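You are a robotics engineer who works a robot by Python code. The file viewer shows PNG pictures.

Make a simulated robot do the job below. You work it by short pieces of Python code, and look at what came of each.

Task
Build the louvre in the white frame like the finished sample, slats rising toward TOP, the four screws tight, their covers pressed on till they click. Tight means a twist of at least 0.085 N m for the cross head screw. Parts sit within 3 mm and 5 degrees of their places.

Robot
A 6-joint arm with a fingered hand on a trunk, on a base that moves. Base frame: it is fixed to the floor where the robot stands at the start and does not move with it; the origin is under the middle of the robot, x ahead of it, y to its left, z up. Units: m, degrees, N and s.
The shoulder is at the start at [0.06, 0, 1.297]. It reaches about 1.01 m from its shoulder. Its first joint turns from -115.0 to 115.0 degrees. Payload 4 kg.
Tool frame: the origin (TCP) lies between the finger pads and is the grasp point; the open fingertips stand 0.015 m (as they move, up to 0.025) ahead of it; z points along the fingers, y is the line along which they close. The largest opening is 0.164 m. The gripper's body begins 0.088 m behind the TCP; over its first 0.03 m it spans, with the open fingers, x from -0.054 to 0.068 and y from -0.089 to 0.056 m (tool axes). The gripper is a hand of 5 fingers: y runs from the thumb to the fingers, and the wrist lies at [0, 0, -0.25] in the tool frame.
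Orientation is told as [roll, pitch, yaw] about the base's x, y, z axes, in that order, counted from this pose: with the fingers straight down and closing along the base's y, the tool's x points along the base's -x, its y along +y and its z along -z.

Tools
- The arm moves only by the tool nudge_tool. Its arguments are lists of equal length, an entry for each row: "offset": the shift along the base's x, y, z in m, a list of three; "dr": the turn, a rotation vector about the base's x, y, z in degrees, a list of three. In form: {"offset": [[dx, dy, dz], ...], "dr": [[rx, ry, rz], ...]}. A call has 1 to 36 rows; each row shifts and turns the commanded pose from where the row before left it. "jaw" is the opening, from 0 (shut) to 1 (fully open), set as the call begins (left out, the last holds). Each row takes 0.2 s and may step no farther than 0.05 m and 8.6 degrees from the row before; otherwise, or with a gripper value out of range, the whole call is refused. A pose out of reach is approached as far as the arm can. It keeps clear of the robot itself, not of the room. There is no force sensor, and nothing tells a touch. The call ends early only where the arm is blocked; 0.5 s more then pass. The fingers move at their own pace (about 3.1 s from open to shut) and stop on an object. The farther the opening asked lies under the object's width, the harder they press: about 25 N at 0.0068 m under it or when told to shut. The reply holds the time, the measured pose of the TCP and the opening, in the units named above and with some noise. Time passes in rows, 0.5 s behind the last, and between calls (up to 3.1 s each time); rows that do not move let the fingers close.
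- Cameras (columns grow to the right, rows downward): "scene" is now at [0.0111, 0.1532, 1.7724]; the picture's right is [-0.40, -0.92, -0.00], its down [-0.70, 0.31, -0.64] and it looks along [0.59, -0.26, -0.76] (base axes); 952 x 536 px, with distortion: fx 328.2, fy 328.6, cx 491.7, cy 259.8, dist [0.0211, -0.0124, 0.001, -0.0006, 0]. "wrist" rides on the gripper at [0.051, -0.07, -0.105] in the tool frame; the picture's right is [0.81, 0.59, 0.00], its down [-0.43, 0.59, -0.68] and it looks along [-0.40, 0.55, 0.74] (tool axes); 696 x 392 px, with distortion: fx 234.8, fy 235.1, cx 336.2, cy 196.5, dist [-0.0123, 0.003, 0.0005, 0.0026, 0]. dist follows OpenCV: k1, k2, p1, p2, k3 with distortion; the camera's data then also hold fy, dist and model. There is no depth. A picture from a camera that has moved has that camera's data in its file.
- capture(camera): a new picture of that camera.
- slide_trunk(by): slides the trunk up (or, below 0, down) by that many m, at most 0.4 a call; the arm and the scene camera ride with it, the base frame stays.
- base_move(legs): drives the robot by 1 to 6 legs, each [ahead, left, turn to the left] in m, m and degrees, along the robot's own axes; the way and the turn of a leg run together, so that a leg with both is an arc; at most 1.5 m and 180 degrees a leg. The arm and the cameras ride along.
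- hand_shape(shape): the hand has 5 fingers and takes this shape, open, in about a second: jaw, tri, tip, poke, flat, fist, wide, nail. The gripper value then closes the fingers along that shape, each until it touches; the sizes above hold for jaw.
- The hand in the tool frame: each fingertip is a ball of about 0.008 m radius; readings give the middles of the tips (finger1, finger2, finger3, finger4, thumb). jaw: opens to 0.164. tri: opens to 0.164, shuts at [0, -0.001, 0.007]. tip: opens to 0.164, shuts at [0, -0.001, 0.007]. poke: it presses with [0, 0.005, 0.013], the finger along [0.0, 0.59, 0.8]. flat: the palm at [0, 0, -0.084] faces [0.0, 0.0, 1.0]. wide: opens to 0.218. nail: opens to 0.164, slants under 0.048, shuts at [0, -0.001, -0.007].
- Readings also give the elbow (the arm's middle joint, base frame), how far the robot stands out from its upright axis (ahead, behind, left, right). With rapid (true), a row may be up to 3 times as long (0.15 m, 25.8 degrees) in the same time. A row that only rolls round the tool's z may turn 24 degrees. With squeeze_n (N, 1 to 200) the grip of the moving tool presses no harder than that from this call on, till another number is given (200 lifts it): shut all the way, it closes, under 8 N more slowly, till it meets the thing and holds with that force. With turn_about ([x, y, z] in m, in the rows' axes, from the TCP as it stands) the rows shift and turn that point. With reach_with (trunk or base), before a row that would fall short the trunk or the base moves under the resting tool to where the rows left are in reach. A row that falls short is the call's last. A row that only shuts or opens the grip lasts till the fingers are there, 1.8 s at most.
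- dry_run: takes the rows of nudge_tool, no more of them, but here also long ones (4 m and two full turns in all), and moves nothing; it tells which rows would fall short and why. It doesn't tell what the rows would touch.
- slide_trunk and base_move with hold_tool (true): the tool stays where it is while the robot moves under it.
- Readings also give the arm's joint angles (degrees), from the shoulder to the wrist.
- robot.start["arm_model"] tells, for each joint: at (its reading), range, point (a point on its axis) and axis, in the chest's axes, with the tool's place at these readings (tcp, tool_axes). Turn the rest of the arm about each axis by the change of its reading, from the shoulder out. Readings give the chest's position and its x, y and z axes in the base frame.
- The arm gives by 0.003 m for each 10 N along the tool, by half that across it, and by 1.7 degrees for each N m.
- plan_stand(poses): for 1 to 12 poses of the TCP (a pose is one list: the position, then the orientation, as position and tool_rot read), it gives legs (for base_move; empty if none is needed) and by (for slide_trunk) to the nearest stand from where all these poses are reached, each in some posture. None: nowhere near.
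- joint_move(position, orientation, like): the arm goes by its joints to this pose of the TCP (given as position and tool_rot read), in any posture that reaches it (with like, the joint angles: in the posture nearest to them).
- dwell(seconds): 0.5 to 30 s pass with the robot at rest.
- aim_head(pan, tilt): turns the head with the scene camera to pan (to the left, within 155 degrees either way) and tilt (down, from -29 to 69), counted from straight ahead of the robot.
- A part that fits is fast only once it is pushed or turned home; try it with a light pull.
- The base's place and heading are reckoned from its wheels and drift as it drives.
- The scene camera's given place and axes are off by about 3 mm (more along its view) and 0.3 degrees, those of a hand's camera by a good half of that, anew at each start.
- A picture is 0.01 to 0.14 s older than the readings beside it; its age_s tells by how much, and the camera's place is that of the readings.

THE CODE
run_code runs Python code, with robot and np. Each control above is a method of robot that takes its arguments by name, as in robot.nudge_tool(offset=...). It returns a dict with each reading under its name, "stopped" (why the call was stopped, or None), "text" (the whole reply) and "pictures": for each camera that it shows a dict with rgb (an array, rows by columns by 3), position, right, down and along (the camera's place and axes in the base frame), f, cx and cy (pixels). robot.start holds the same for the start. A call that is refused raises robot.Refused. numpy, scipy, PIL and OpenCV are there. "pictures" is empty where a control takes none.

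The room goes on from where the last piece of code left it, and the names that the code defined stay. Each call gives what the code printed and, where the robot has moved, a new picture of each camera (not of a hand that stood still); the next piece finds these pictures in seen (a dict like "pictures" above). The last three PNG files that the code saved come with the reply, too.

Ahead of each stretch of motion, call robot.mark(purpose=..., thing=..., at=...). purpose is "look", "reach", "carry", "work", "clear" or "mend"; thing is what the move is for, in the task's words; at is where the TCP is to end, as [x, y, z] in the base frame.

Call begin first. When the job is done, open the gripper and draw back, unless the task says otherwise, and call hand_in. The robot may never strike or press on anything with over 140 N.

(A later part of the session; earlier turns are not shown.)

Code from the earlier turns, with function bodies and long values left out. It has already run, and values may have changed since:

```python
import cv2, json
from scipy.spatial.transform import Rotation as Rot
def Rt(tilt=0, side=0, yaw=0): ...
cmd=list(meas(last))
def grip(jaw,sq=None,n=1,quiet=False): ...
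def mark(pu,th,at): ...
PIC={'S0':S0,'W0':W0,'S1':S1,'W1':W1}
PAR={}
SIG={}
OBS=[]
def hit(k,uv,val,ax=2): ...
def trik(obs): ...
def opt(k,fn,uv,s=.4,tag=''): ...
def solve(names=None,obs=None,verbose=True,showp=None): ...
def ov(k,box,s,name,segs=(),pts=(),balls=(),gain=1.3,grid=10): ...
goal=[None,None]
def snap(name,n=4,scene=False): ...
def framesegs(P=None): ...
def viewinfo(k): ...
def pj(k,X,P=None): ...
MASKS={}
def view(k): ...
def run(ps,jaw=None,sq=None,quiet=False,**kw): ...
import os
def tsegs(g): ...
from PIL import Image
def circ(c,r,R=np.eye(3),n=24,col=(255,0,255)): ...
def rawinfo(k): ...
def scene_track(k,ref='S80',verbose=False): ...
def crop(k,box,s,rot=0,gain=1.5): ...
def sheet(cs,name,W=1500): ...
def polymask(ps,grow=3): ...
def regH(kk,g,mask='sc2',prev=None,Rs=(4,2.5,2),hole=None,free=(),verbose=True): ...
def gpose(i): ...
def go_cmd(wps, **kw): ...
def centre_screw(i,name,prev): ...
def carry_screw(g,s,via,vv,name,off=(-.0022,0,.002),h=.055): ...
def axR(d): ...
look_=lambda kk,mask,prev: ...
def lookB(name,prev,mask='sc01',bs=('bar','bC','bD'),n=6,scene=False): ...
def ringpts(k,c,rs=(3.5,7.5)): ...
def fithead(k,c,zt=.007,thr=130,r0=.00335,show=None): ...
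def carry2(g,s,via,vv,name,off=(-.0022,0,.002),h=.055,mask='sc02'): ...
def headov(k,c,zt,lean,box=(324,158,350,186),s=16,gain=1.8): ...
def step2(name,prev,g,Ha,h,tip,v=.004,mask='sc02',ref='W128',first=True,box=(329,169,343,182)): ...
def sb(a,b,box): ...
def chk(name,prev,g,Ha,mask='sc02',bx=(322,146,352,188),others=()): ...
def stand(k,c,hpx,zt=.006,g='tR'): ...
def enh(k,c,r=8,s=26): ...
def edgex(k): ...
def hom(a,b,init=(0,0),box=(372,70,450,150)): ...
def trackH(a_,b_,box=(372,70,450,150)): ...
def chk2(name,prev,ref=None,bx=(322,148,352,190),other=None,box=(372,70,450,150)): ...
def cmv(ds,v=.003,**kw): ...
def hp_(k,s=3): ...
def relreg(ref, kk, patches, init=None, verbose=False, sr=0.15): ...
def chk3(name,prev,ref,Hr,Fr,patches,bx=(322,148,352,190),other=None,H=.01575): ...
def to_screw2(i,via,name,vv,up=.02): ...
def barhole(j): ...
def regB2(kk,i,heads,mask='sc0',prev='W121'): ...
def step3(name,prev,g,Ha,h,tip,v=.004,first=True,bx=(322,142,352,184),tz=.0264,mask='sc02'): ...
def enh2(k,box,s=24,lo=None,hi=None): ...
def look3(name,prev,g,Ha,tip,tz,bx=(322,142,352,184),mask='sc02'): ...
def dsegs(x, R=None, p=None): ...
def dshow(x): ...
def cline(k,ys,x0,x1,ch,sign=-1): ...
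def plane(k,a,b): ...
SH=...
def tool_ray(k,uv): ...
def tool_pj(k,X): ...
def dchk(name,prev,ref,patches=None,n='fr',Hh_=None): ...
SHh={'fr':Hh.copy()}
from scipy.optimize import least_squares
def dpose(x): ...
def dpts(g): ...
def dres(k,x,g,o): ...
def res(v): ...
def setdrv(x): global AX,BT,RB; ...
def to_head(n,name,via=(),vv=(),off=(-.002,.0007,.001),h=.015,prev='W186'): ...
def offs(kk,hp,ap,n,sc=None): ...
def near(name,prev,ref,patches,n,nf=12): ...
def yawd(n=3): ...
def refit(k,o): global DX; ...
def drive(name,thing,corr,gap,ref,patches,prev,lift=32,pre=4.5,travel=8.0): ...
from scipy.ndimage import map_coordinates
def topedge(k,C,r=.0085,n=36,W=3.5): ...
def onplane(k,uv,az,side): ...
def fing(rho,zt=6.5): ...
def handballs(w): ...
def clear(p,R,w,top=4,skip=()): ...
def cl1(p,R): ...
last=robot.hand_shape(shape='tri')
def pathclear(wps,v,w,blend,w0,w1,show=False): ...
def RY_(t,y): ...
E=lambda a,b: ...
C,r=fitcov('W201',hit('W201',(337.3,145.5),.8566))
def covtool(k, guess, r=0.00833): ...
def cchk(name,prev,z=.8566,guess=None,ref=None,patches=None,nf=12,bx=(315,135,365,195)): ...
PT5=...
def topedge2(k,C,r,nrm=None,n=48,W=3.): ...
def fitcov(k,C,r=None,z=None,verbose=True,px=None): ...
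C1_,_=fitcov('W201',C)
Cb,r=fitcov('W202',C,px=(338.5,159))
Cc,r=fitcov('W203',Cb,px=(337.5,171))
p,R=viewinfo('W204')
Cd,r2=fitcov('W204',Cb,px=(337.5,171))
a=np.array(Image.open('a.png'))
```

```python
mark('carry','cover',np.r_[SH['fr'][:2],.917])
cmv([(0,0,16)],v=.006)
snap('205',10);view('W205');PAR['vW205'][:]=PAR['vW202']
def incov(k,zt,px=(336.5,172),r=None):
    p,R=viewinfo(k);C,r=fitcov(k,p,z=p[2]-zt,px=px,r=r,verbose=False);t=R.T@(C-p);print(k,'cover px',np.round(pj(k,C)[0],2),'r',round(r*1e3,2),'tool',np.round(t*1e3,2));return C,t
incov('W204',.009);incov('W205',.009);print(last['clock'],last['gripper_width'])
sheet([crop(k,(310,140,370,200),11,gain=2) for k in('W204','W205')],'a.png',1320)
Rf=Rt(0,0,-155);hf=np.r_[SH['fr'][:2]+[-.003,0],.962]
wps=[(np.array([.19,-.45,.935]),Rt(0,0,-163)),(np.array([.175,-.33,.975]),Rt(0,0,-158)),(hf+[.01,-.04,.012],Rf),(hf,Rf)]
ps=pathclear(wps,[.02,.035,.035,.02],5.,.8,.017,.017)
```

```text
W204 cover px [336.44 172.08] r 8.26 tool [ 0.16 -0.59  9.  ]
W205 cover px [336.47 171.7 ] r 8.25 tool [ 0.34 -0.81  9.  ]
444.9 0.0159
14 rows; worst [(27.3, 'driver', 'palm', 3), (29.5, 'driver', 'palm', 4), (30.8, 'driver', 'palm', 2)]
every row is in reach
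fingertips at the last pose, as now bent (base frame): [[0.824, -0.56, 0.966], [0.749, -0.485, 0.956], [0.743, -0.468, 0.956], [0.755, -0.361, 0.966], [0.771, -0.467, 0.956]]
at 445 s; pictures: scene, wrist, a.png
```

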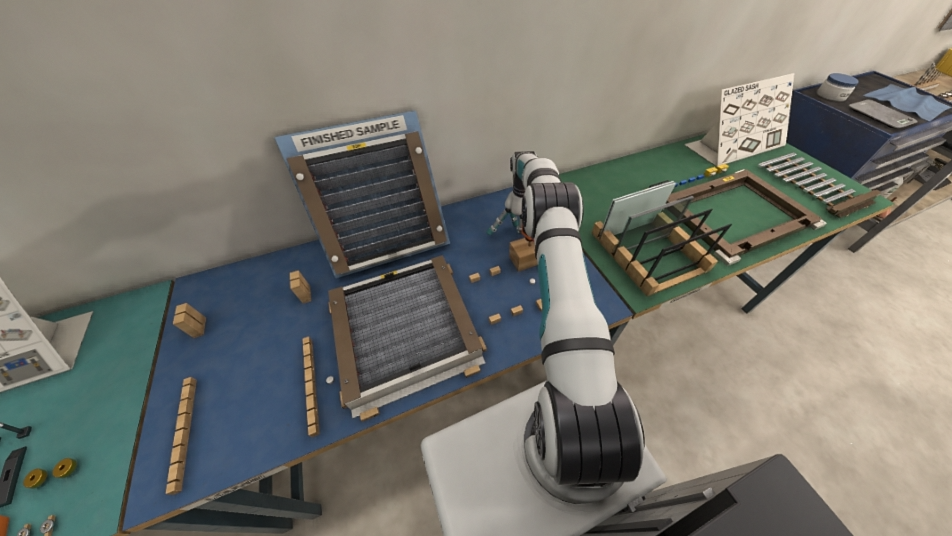

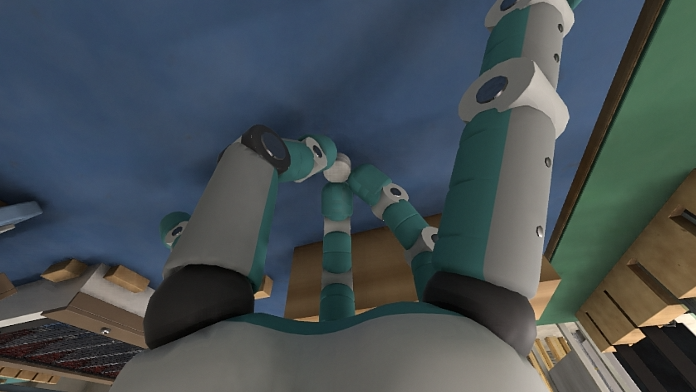

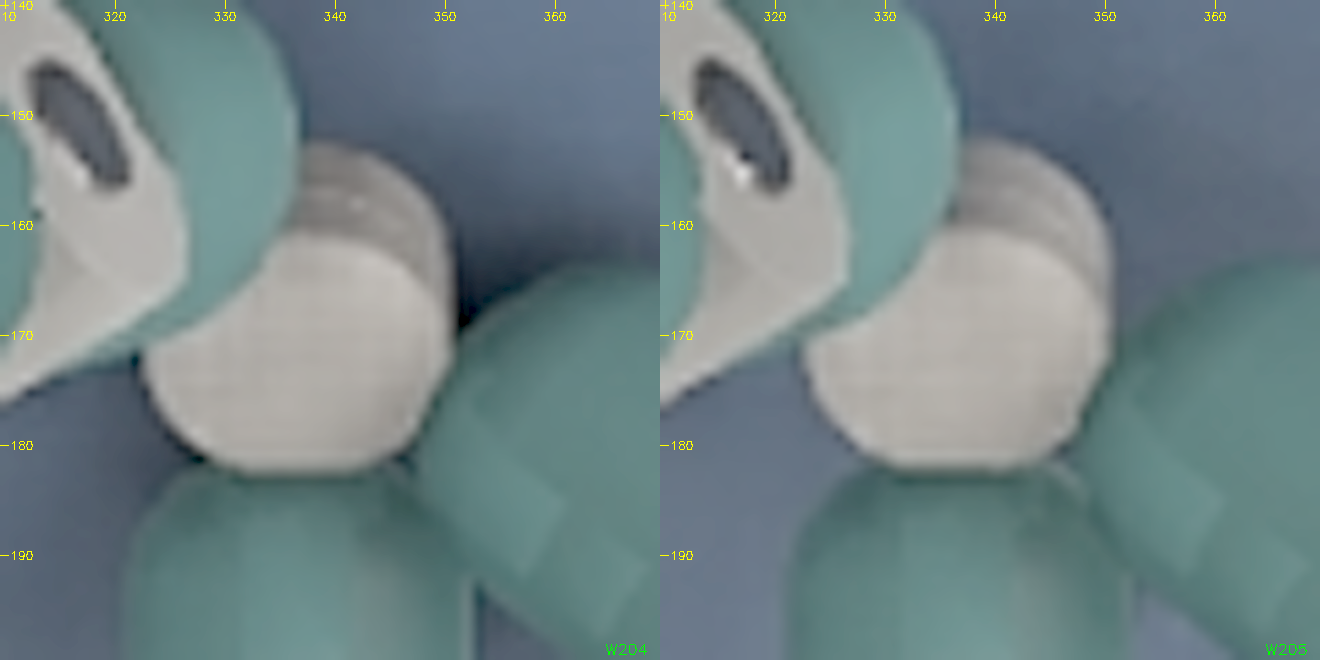

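```python
go_cmd(wps,v=[.02,.035,.035,.02],w=5.,blend=.8,hold=1)
snap('206',16,scene=True);view('W206');PAR['vW206'][:]=PAR['vW201'];scene_track('S206')
print(last['clock'],last['gripper_width'],cmd[0],viewinfo('W206')[0],rawinfo('W206')[0]);incov('W206',.009)
ov('W206',(0,0,696,392),2,'w.png',segs=tsegs('tR')+tsegs('tL')+framesegs()[:4]+framesegs()[8:12],grid=50)
Image.fromarray(crop('W206',(310,115,370,195),11,gain=1.6)).save('a.png')
```

```text
S206 12 patches, rms 0.039
448.8 0.0145 [ 0.1051 -0.1585  0.962 ] [ 0.1099 -0.1583  0.9644] [ 0.1031 -0.1588  0.963 ]
W206 cover px [336.4 171.2] r 8.12 tool [ 0.52 -1.14  8.99]
at 449 s; pictures: scene, wrist, w.png, a.png
```

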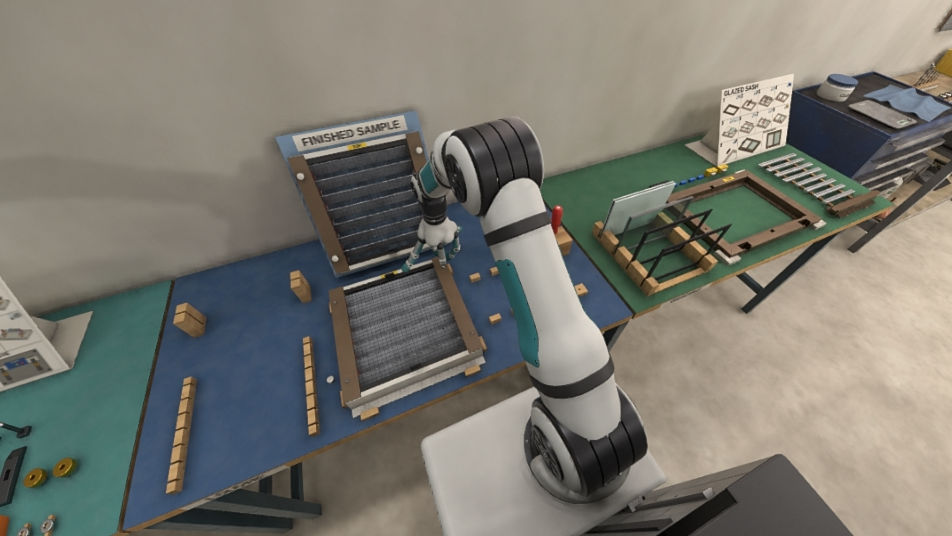

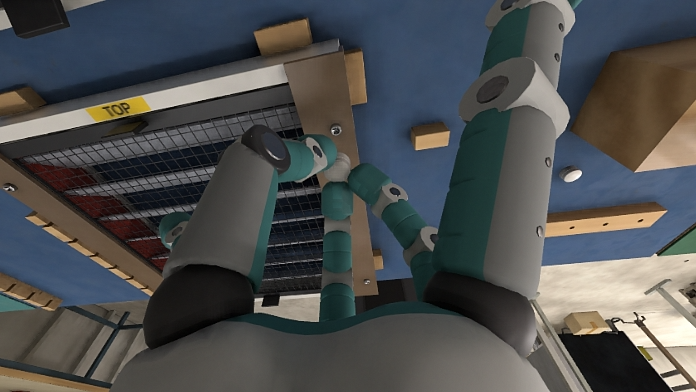

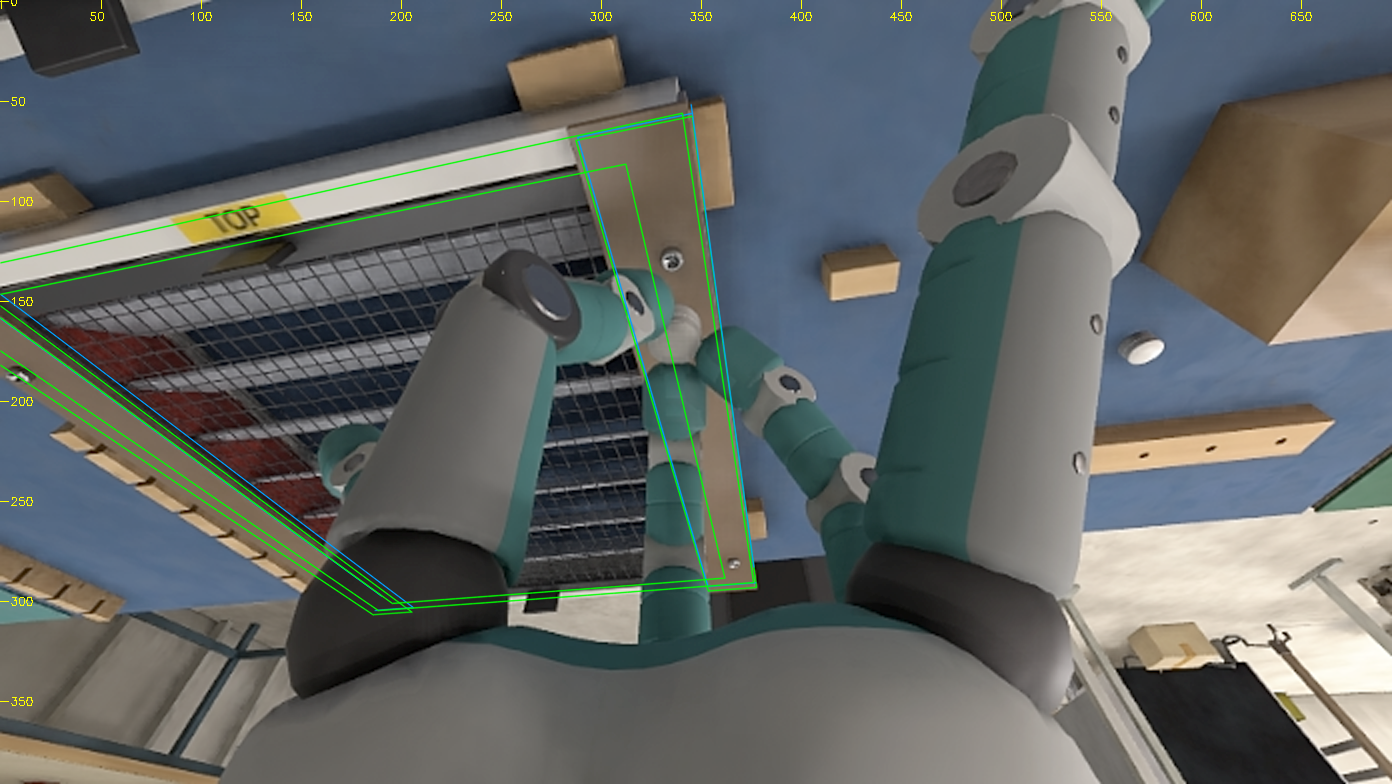

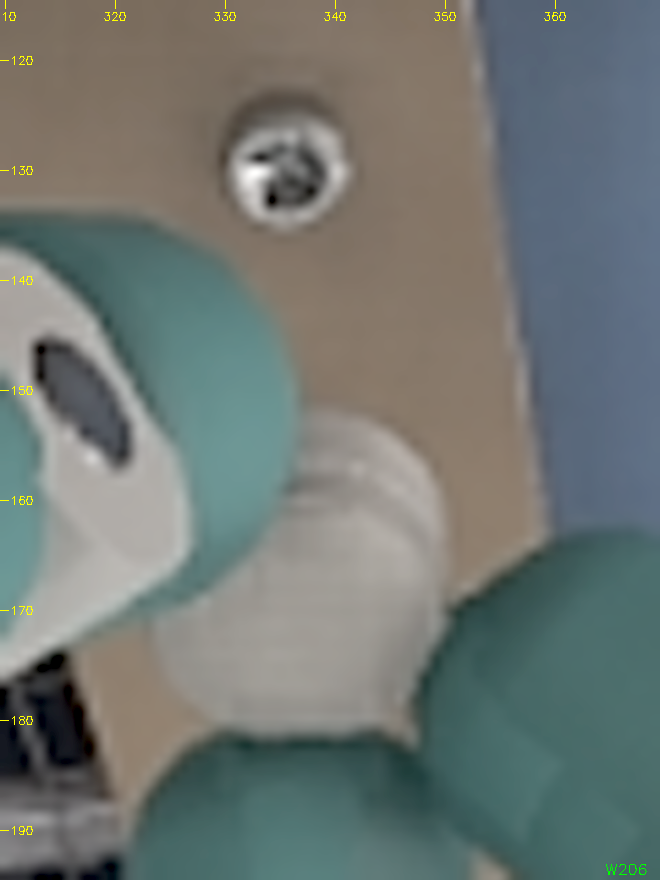

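```python
print(list(MASKS))
kk='W206';PAR['v'+kk][:]=0
for n,uv in(('fr',(335.6,130.2)),('nr',(366.6,281.6)),('fl',(9,187))): print(n,pj(kk,np.r_[SHh[n][:2],.9025]),uv)
im=PIC[kk]['rgb'];M=np.zeros(im.shape[:2],np.uint8)
for poly in([(140,350),(150,290),(165,262),(158,225),(185,210),(215,150),(250,120),(290,135),(330,130),(352,150),(385,162),(440,215),(460,100),(490,0),(580,0),(570,130),(545,300),(545,392),(0,392)],[(0,392),(140,345),(256,295),(275,185),(320,178),(318,322),(357,322),(353,200),(420,290),(545,392)]): pass
Image.fromarray(np.hstack([(MASKS['sc2']*255).astype(np.uint8),(MASKS['sc0']*255).astype(np.uint8)])).save('b.png')
ov('W206',(0,0,696,392),2,'w.png',segs=tsegs('tR')+tsegs('tL')+framesegs()[:4]+framesegs()[8:12],grid=50)
```

```text
['tri', 'triw', 'tri14', 'tri18', 'tri20', 'sl', 'sl22', 'op', 't21', 'mesh', 't33', 'st', 'sc0', 'sc1', 'sc2', 'sc01', 'sc02', 'jo', 'dr']
fr [[334.7004 126.5007]] (335.6, 130.2)
nr [[365.7602 280.3027]] (366.6, 281.6)
fl [[  5.8345 185.3904]] (9, 187)
at 449 s; pictures: b.png, w.png
```

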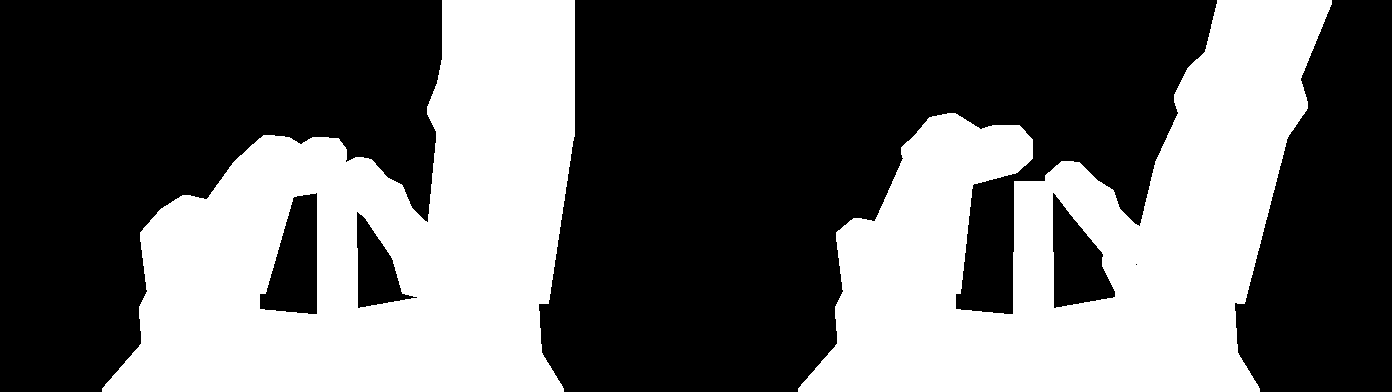

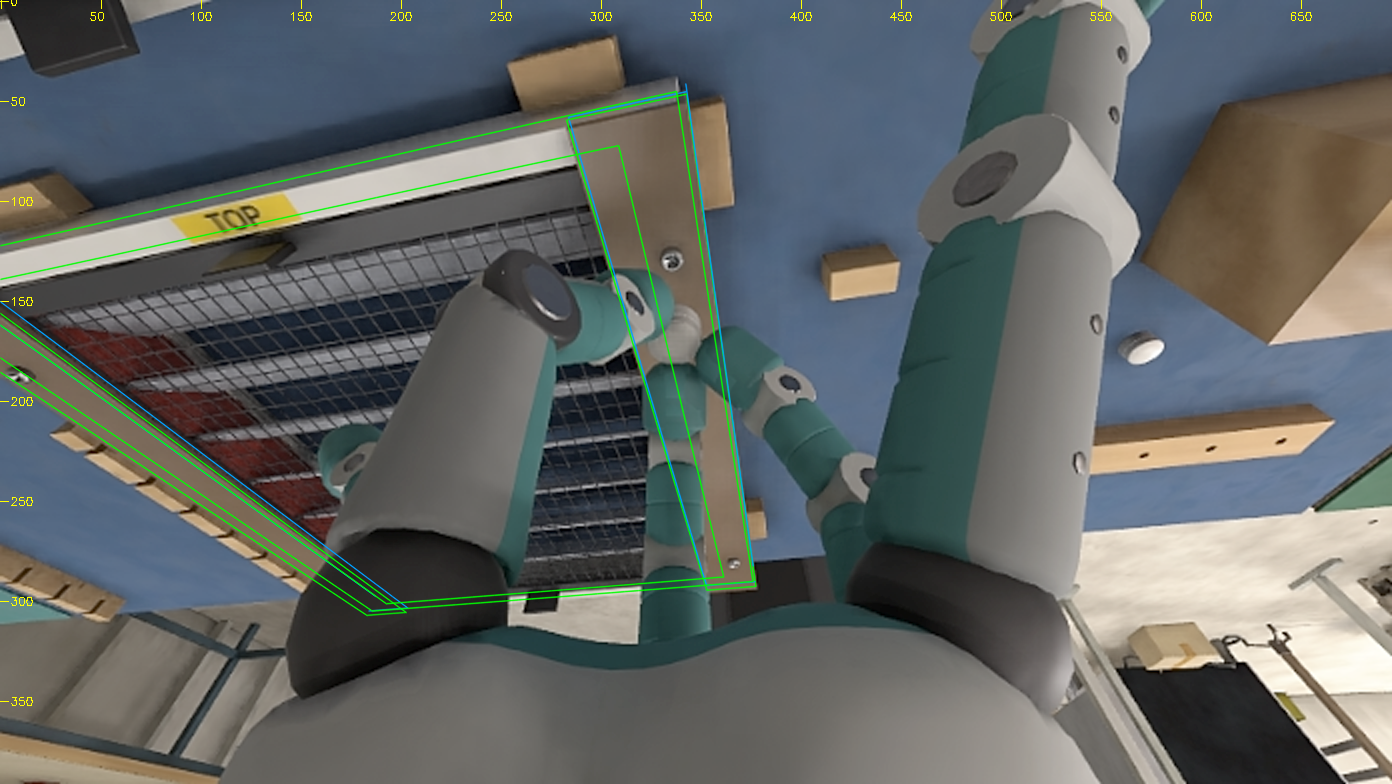

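```python
MASKS['cv']=MASKS['sc2']|polymask([[(205,165),(245,122),(290,135),(325,131),(352,150),(385,160),(400,200),(320,200),(275,190)],[(455,100),(485,55),(500,0),(580,0),(570,140),(450,140)]],2)
def reghead(kk,heads,g,mask='cv',sig=.004):
    OBS[:]=[o for o in OBS if o[1]!=kk];SIG['v'+kk]=(PAR['v'+kk].copy(),np.r_[[sig]*3,np.radians([.2]*3)])
    for n,uv in heads: opt(kk,(lambda X:lambda P:X)(np.r_[SHh[n][:2],.9022]),uv,.4,'h')
    solve(['v'+kk],[o for o in OBS if o[1]==kk],verbose=False);print('heads only',viewinfo(kk)[0])
    p,R=regH(kk,g,mask=mask,Rs=(2.5,2,1.5));print('edges',p,np.round(Rot.from_matrix(R@PIC[kk]['cmd'][1].T).as_rotvec(degrees=True),2),'reg-cmd',np.round((p-PIC[kk]['cmd'][0])*1e3,1))
    for n,uv in heads: print(n,hit(kk,uv,.9022),SHh[n][:2])
    return p,R
SHh['fr']=np.array([.1080,-.1580,.9105]);SHh['nr']=np.array([-.1322,-.1562,.911])
p,R=reghead('W206',[('fr',(335.6,130.2)),('nr',(366.6,281.6)),('fl',(9,187))],'tR')
ov('W206',(0,20,420,320),3.4,'w.png',segs=tsegs('tR')+tsegs('tL')+framesegs()[:4]+framesegs()[8:12],grid=50)
H=hit('W206',(335.6,130.2),.9022)
ov('W206',(322,116,350,144),20,'a.png',segs=circ(H-[0,0,.0012],.00475)+circ(H-[0,0,.0032],.00475,col=(0,255,0)),gain=1.5)
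for zt in(.009,.010,.011):
    C,t=incov('W206',zt,r=.0083);print('  move mm',np.round((H-C)*1e3,2))
```

```text
heads only [ 0.1057 -0.1585  0.9618]
vW206 [ 0.6 -2.5  0.7 -1.4 -4.8  3.8] +- [0.4 0.6 0.4 1.6 1.7 1.2]
W206 @eo1 -0.6/0.6 | W206 @ei1 -0.5/0.7
[('ttRin', 14), ('ttRout', 14), ('ttRn', 5), ('ttRf', 14), ('@eo-1', 13), ('@ei-1', 14), ('@eo1', 14), ('@ei1', 14)]
edges [ 0.1043 -0.159   0.9609] [ 0.06  0.18 -0.04] reg-cmd [-0.7 -0.6 -1.1]
fr [ 0.1069 -0.1585  0.9022] [ 0.108 -0.158]
nr [-0.1319 -0.1561  0.9022] [-0.1322 -0.1562]
fl [0.1111 0.1558 0.9022] [0.1095 0.1595]
W206 cover px [335.99 171.04] r 8.32 tool [ 0.39 -1.38  9.  ]
  move mm [  1.15   0.3  -49.71]
W206 cover px [336.17 171.09] r 8.31 tool [ 0.02 -0.69 10.  ]
  move mm [  1.94   0.25 -48.71]
W206 cover px [336.31 171.18] r 8.32 tool [-0.39  0.02 11.  ]
  move mm [  2.76   0.17 -47.71]
at 449 s; pictures: w.png, a.png
```

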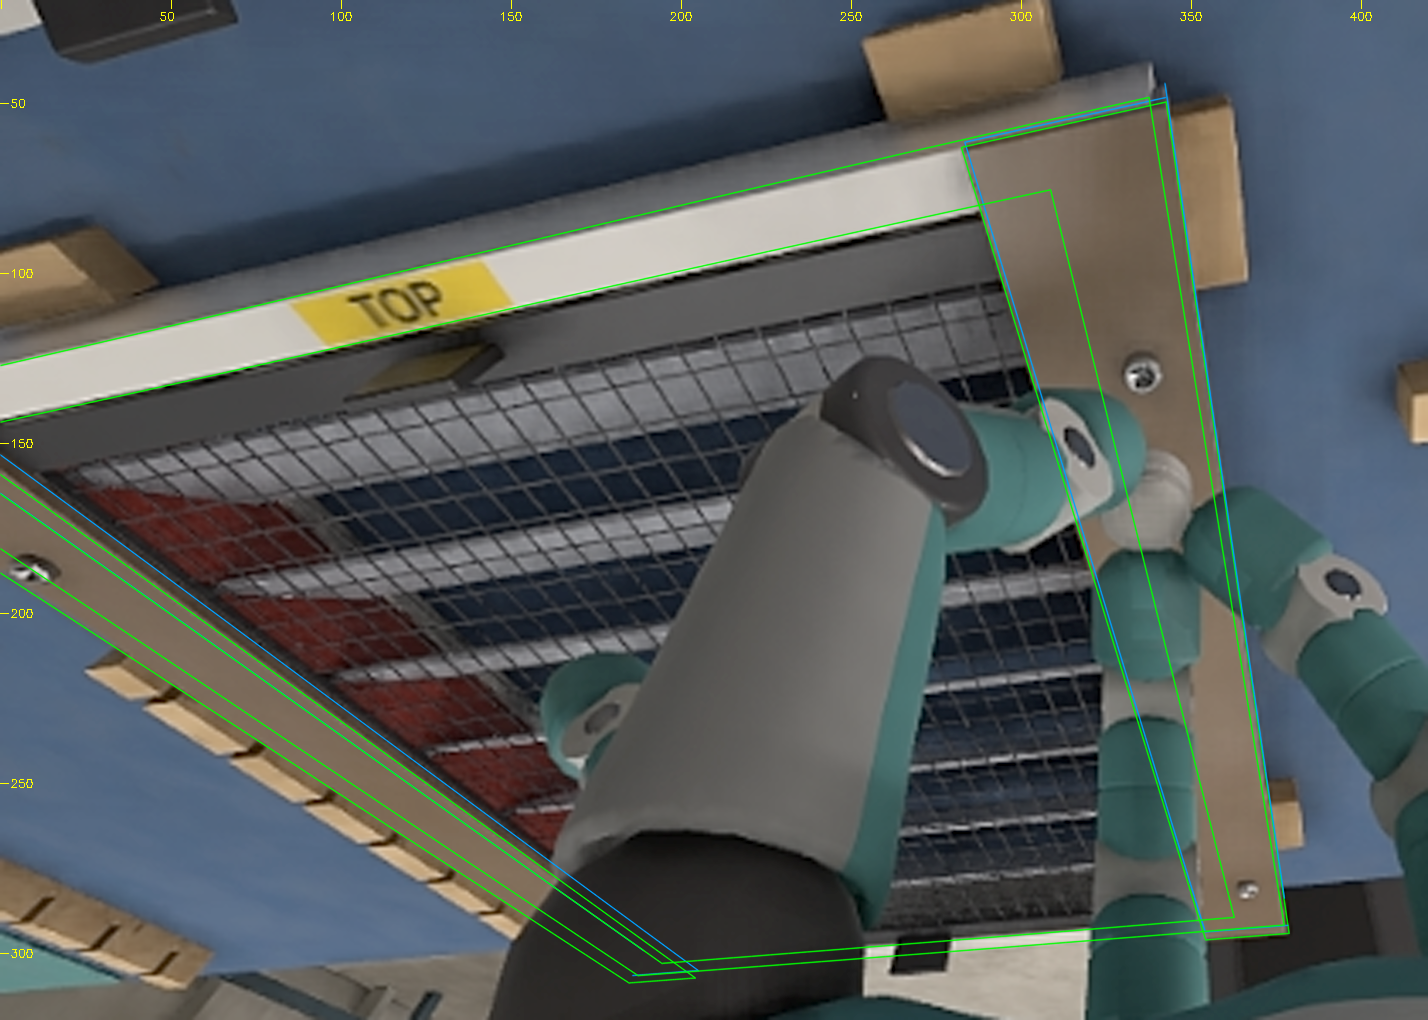

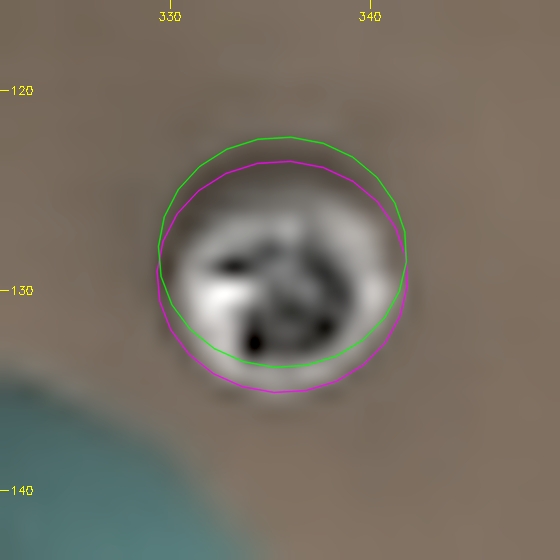

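```python
HC={'fr':H.copy()}
PT6=[(287,66,10,.897),(338,53,9,.897),(260,38,11,.861),(305,23,9,.861),(358,54,8,.861),(118,108,14,.895),(95,112,10,.895),(143,102,10,.895),(420,135,12,.867),(290,84,8,.896),(55,35,12,.93)][:10]
mark('carry','cover',cmd[0]+[.0022,.0002,-.0427])
cmv([(2.2,.2,-16),(0,0,-21)],v=.013,blend=.5,hold=1)
def pchk(name,prev,ref,patches,n,zt=.0105,nf=12,px=(336.3,171)):
    kk='W'+name;snap(name,nf);p,R,m,rms=relreg(ref,kk,patches,init=prev)
    print(kk,'t',last['clock'],'w',last['gripper_width'],'hand',np.round(p,4),'d',np.round((p-viewinfo(prev)[0])*1e3,2),'reg-cmd',np.round((p-cmd[0])*1e3,1),'n',m,rms,'tilt',np.round(np.degrees(R[:2,2]),2))
    H=HC[n];print(' head in tool',np.round(R.T@(H-p)*1e3,2))
    try: C,t=incov(kk,zt,px=px,r=.0083);print(' head - cover mm',np.round((H-C)*1e3,2))
    except Exception as e: print('no fit',e)
    b=np.r_[H[:2],.899];bx=(312,138,362,192)
    ov(kk,bx,10,'a.png',segs=circ(b,.0083,col=(0,255,0))+circ(b+[0,0,.0087],.0083,col=(255,255,0)),gain=2);a=np.array(Image.open('a.png'));os.remove('a.png')
    sheet([a,crop(kk,bx,10,gain=2),crop(prev,bx,10,gain=2)],'t.png',1500);return p,R
pchk('207','W206','W206',PT6,'fr')
```

```text
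W207 t 450.0 w 0.0145 hand [ 0.1071 -0.159   0.9237] d [  2.73  -0.03 -37.22] reg-cmd [-0.2 -0.8 -1.3] n 9 0.16 tilt [-0.1   0.03]
 head in tool [-0.56 -0.09 21.49]
W207 cover px [336.4 170.9] r 8.34 tool [-0.   -0.42 10.5 ]
 head - cover mm [ -0.55   0.37 -10.99]
at 450 s; pictures: scene, wrist, t.png
```

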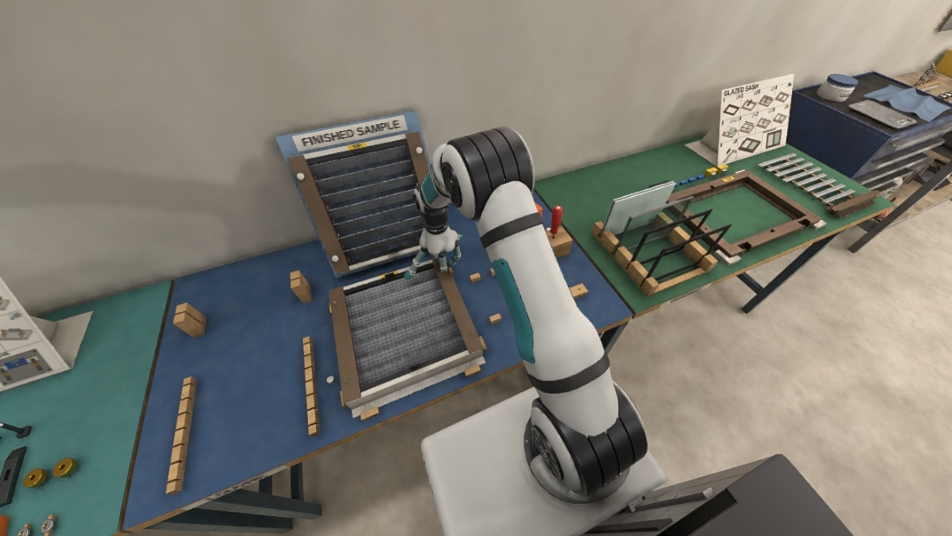

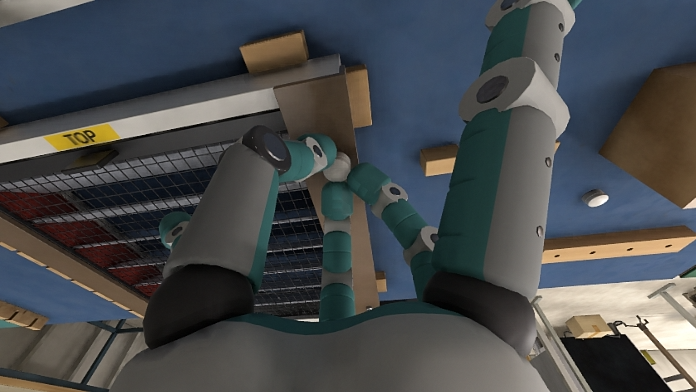

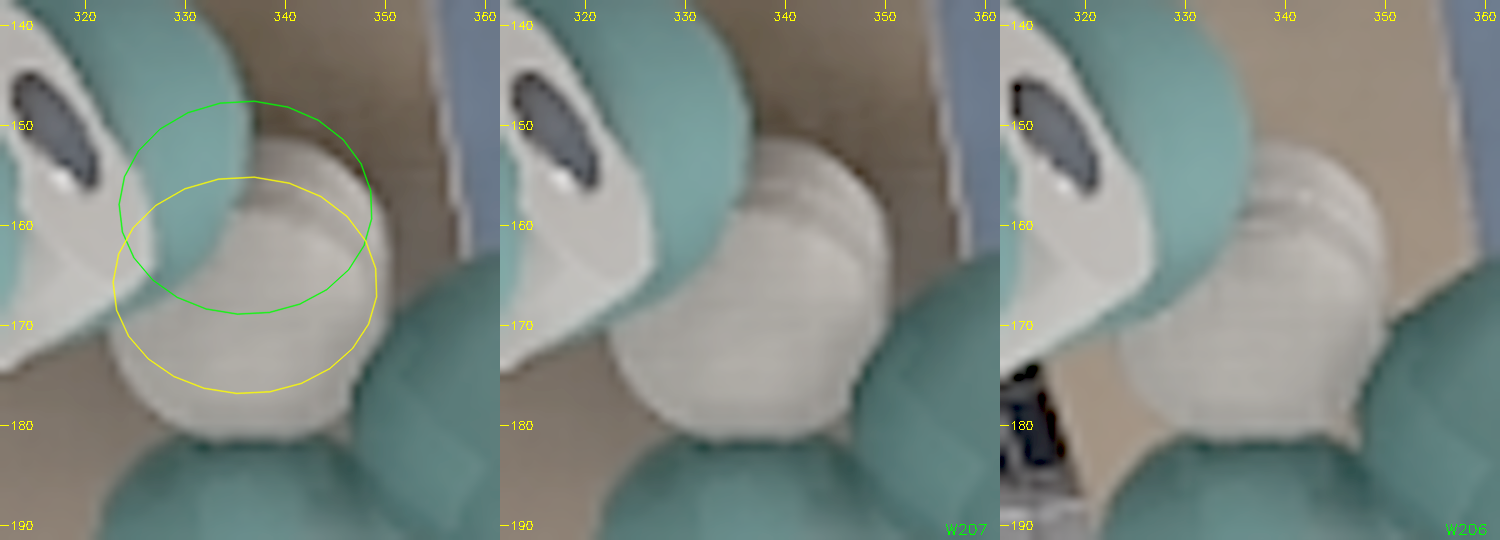

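```python
cmv([(-.4,.8,-1),(0,0,-4)],v=.002)
pchk('208','W207','W206',PT6,'fr',zt=.0100)
```

```text
W208 t 451.0 w 0.0144 hand [ 0.106  -0.1579  0.9184] d [-1.13  1.14 -5.32] reg-cmd [-0.9 -0.5 -1.6] n 9 0.19 tilt [-0.16  0.04]
 head in tool [ 0.95 -0.64 16.16]
W208 cover px [336.6  171.06] r 8.34 tool [ 0.24 -0.55 10.  ]
 head - cover mm [ 0.36 -0.59 -6.17]
at 451 s; pictures: scene, wrist, t.png
```

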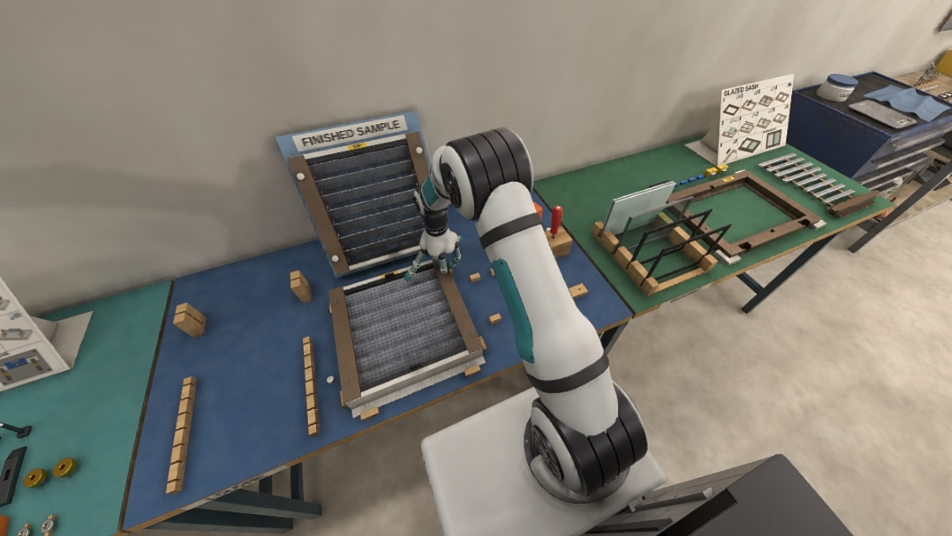

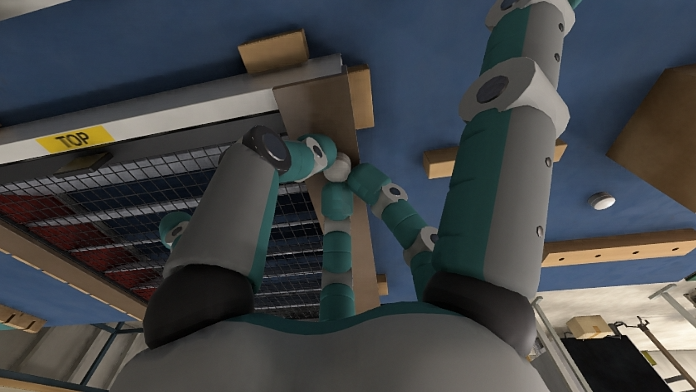

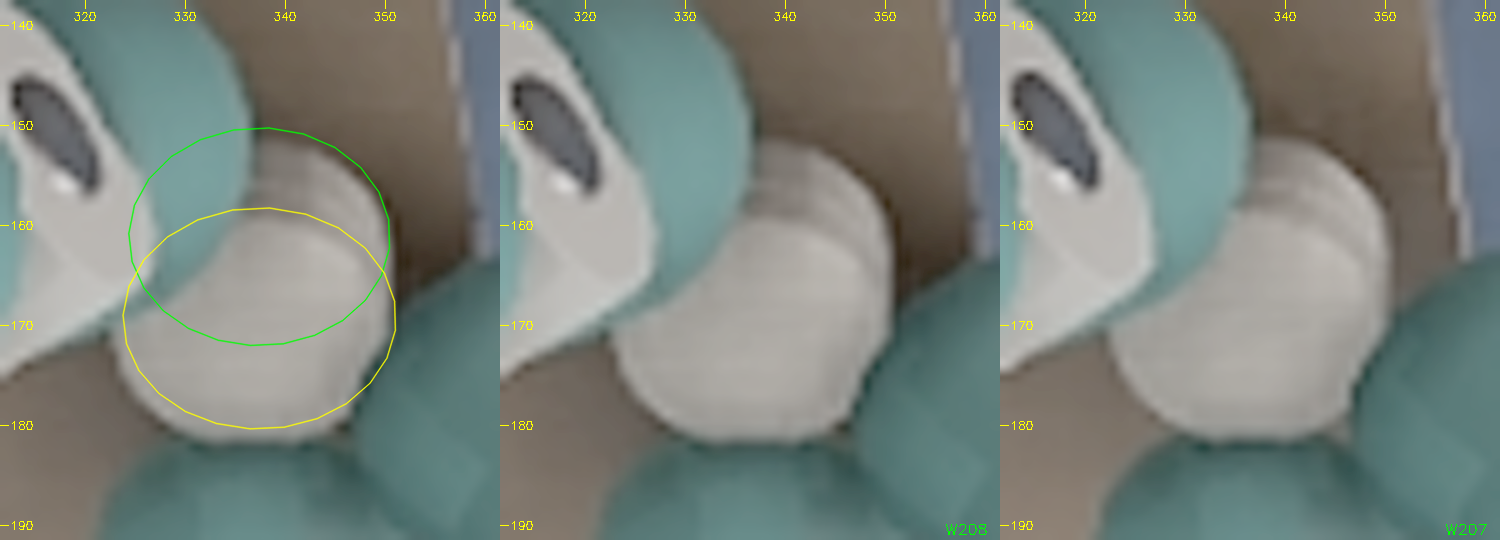

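```python
mark('work','cover',cmd[0]+[0,0,-.0075])
c=cmd[0].copy();ps=[(c+np.array([.0,-.0,-z])*1e-3,cmd[1].copy()) for z in(1,2.5,4.5,6.5,7.5,7.5)];goal[0]=goal[0]+(ps[-1][0]-c)
run(ps,jaw=.008/.164,sq=15,quiet=True);print(last['fingertips'])
pchk('209','W208','W206',PT6,'fr',zt=.009,nf=6)
```

```text
[[0.0972, -0.0321, 0.0019], [0.0076, 0.011, 0.005], [-0.0079, 0.0111, 0.0059], [-0.0935, -0.0305, 0.0026], [0.0001, -0.0134, 0.0041]]
W209 t 452.3 w 0.0148 hand [ 0.1063 -0.158   0.9144] d [ 0.34 -0.04 -3.93] reg-cmd [-0.6 -0.5  1.9] n 8 0.4 tilt [0.05 0.12]
 head in tool [ 0.76 -0.3  12.24]
W209 cover px [334.65 172.51] r 8.32 tool [-0.91 -0.96  9.  ]
 head - cover mm [ 0.1  -1.79 -3.24]
at 453 s; pictures: scene, wrist, t.png
```

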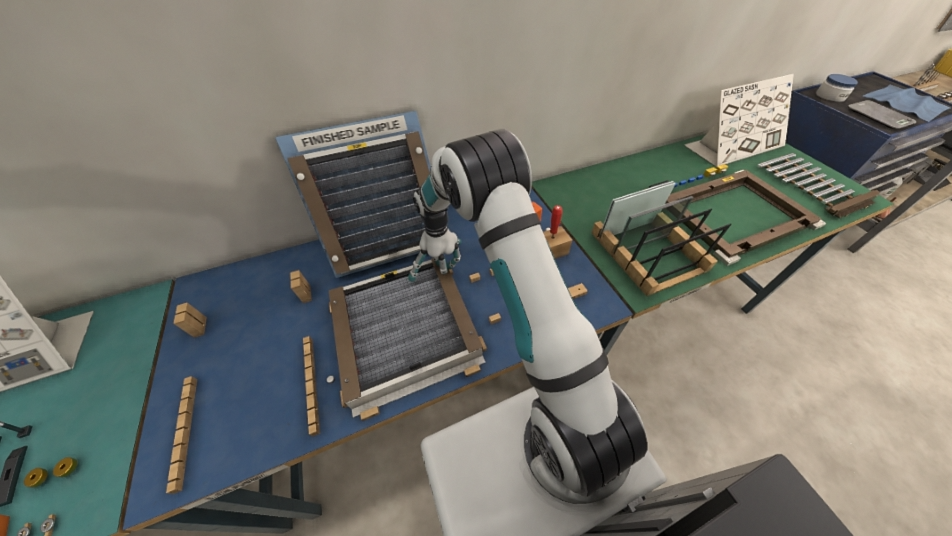

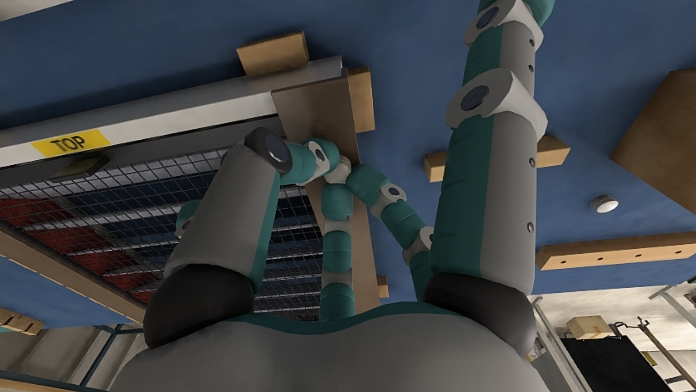

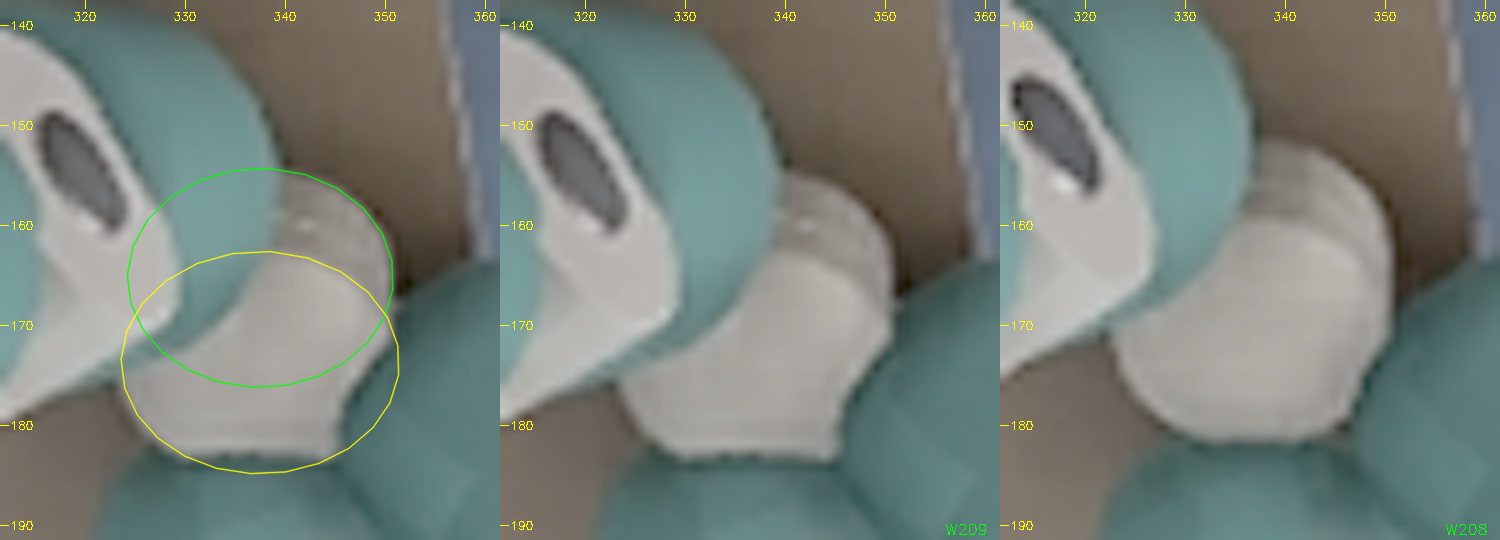

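```python
cmv([(0,0,-3.5)],v=.002,hold=1)
o,w=yawd(3);print('press',np.round(o.mean(0),2),last['fingertips'])
c=cmd[0].copy();ps=[(c+np.array([.0,-.0,z])*1e-3,cmd[1].copy()) for z in(3,6,8,9,10.5,12,13.5,15,17,19)];goal[0]=goal[0]+(ps[-1][0]-c)
run(ps,jaw=.0125/.164,sq=2,quiet=True);print(last['fingertips'])
pchk('210','W208','W206',PT6,'fr',zt=.0105,nf=10)
```

```text
press [ 0.07  0.65  5.63  0.12 -0.23  0.34] [[0.0969, -0.0308, 0.002], [0.0076, 0.011, 0.005], [-0.0079, 0.01, 0.005], [-0.0935, -0.0305, 0.0026], [0.0001, -0.0134, 0.0041]]
[[0.1117, -0.0374, -0.0101], [0.0079, 0.0112, 0.0069], [-0.0085, 0.012, 0.006], [-0.1123, -0.0365, -0.0119], [-0.0002, -0.0145, 0.0061]]
W210 t 456.0 w 0.0127 hand [ 0.1057 -0.1578  0.9259] d [-0.22  0.15  7.57] reg-cmd [-1.1 -0.3 -2.1] n 10 0.49 tilt [0.1  0.13]
 head in tool [ 1.17 -0.68 23.73]
W210 cover px [336.4  167.98] r 8.32 tool [ 1.27 -2.18 10.5 ]
 head - cover mm [ -1.38  -0.5  -13.23]
at 456 s; pictures: scene, wrist, t.png
```

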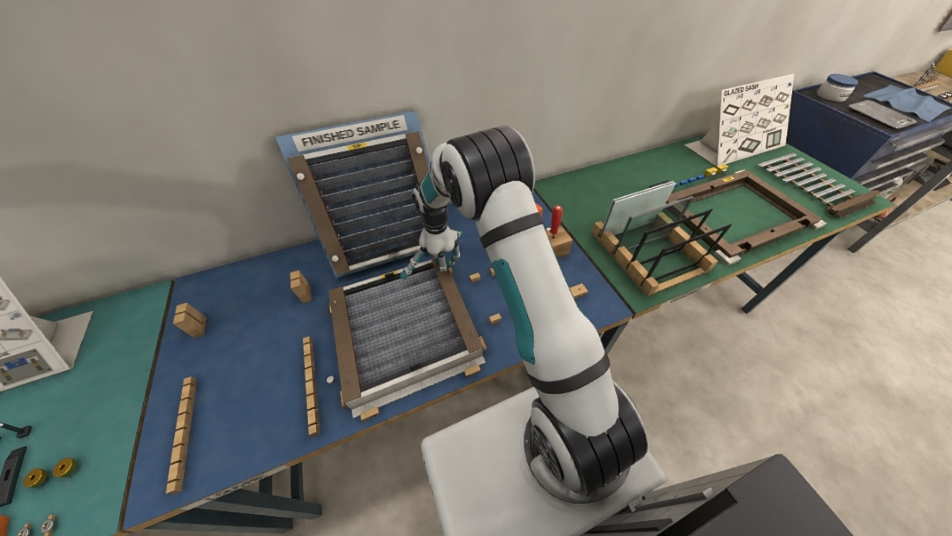

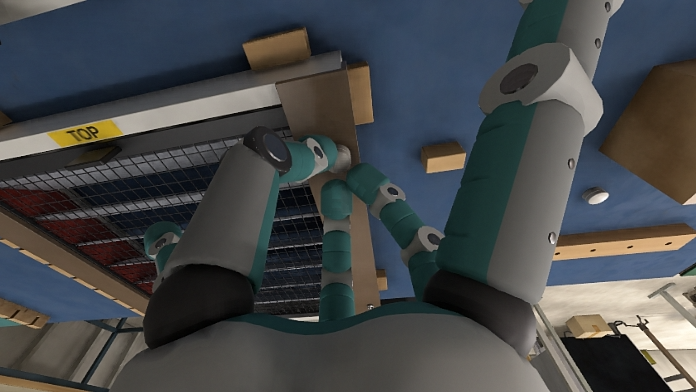

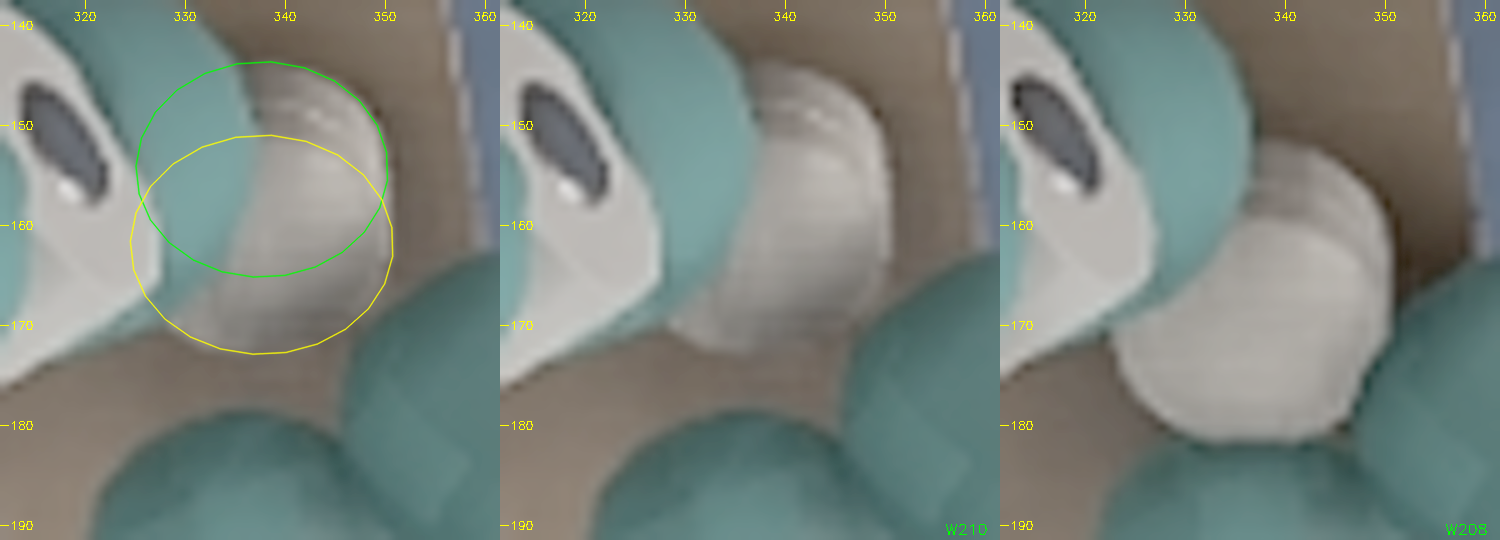

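```python
mark('work','cover',cmd[0]+[0,0,-.009])
c=cmd[0].copy();ps=[(c+np.array([.5,-.3,-z])*1e-3,cmd[1].copy()) for z in(1,4,7,9.2)];goal[0]=goal[0]+(ps[-1][0]-c)
run(ps,jaw=.021/.164,sq=10,quiet=True);print(last['gripper_width'],last['fingertips'])
grip(.013/.164,2,2,quiet=True);print(last['clock'],last['gripper_width'],last['fingertips'])
pchk('211','W208','W206',PT6,'fr',zt=.009,nf=6)
cmv([(0,0,2)],v=.001);o,w=yawd(6);print('pull',np.round(o.mean(0),2),last['gripper_width'],last['fingertips'])
pchk('212','W211','W206',PT6,'fr',zt=.0105,nf=6)
cmv([(0,0,7)],v=.002);print(last['gripper_width'])
pchk('213','W211','W206',PT6,'fr',zt=.018,nf=8,px=(337,162))
sheet([crop(k,(312,138,362,192),10,gain=2) for k in('W211','W212','W213')],'a.png',1500)
```

```text
0.0214 [[0.1117, -0.0374, -0.0101], [0.0118, 0.0145, 0.0066], [-0.0106, 0.0154, 0.0059], [-0.1123, -0.0365, -0.0119], [0.0002, -0.018, 0.0065]]
458.6 0.0157 [[0.109, -0.0365, -0.008], [0.0083, 0.0126, 0.0065], [-0.0096, 0.0117, 0.0056], [-0.1068, -0.0344, -0.0056], [-0.0001, -0.0138, 0.0065]]
W211 t 458.6 w 0.0157 hand [ 0.1064 -0.1578  0.9172] d [ 0.45  0.08 -1.21] reg-cmd [-1.  -0.1 -1.6] n 9 0.36 tilt [0.06 0.08]
 head in tool [ 0.82 -0.14 14.96]
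W211 cover px [337.28 171.4 ] r 8.3 tool [ 0.87 -0.71  9.  ]
 head - cover mm [-0.52 -0.18 -5.96]
pull [-2.26  1.71 -0.59  0.08  0.04  0.23] 0.0151 [[0.109, -0.0365, -0.008], [0.0083, 0.0126, 0.0065], [-0.0096, 0.0117, 0.0056], [-0.1065, -0.0353, -0.0048], [-0.0001, -0.0138, 0.0065]]
W212 t 459.5 w 0.0151 hand [ 0.1064 -0.1576  0.9192] d [-0.03  0.26  2.07] reg-cmd [-1.   0.2 -1.6] n 9 0.5 tilt [0.09 0.08]
 head in tool [ 1.07 -0.05 17.03]
W212 cover px [337.34 169.27] r 8.29 tool [ 1.18 -1.08 10.5 ]
 head - cover mm [-0.97 -0.32 -6.53]
0.0119
W213 t 461.0 w 0.0119 hand [ 0.1064 -0.1583  0.926 ] d [ 0.02 -0.47  8.8 ] reg-cmd [-0.9 -0.5 -1.8] n 10 0.31 tilt [0.18 0.07]
 head in tool [ 0.36 -0.26 23.76]
W213 cover px [335.86 163.16] r 8.33 tool [-0.01 -1.02 18.  ]
 head - cover mm [-0.52 -0.65 -5.76]
at 461 s; pictures: scene, wrist, t.png, a.png
```

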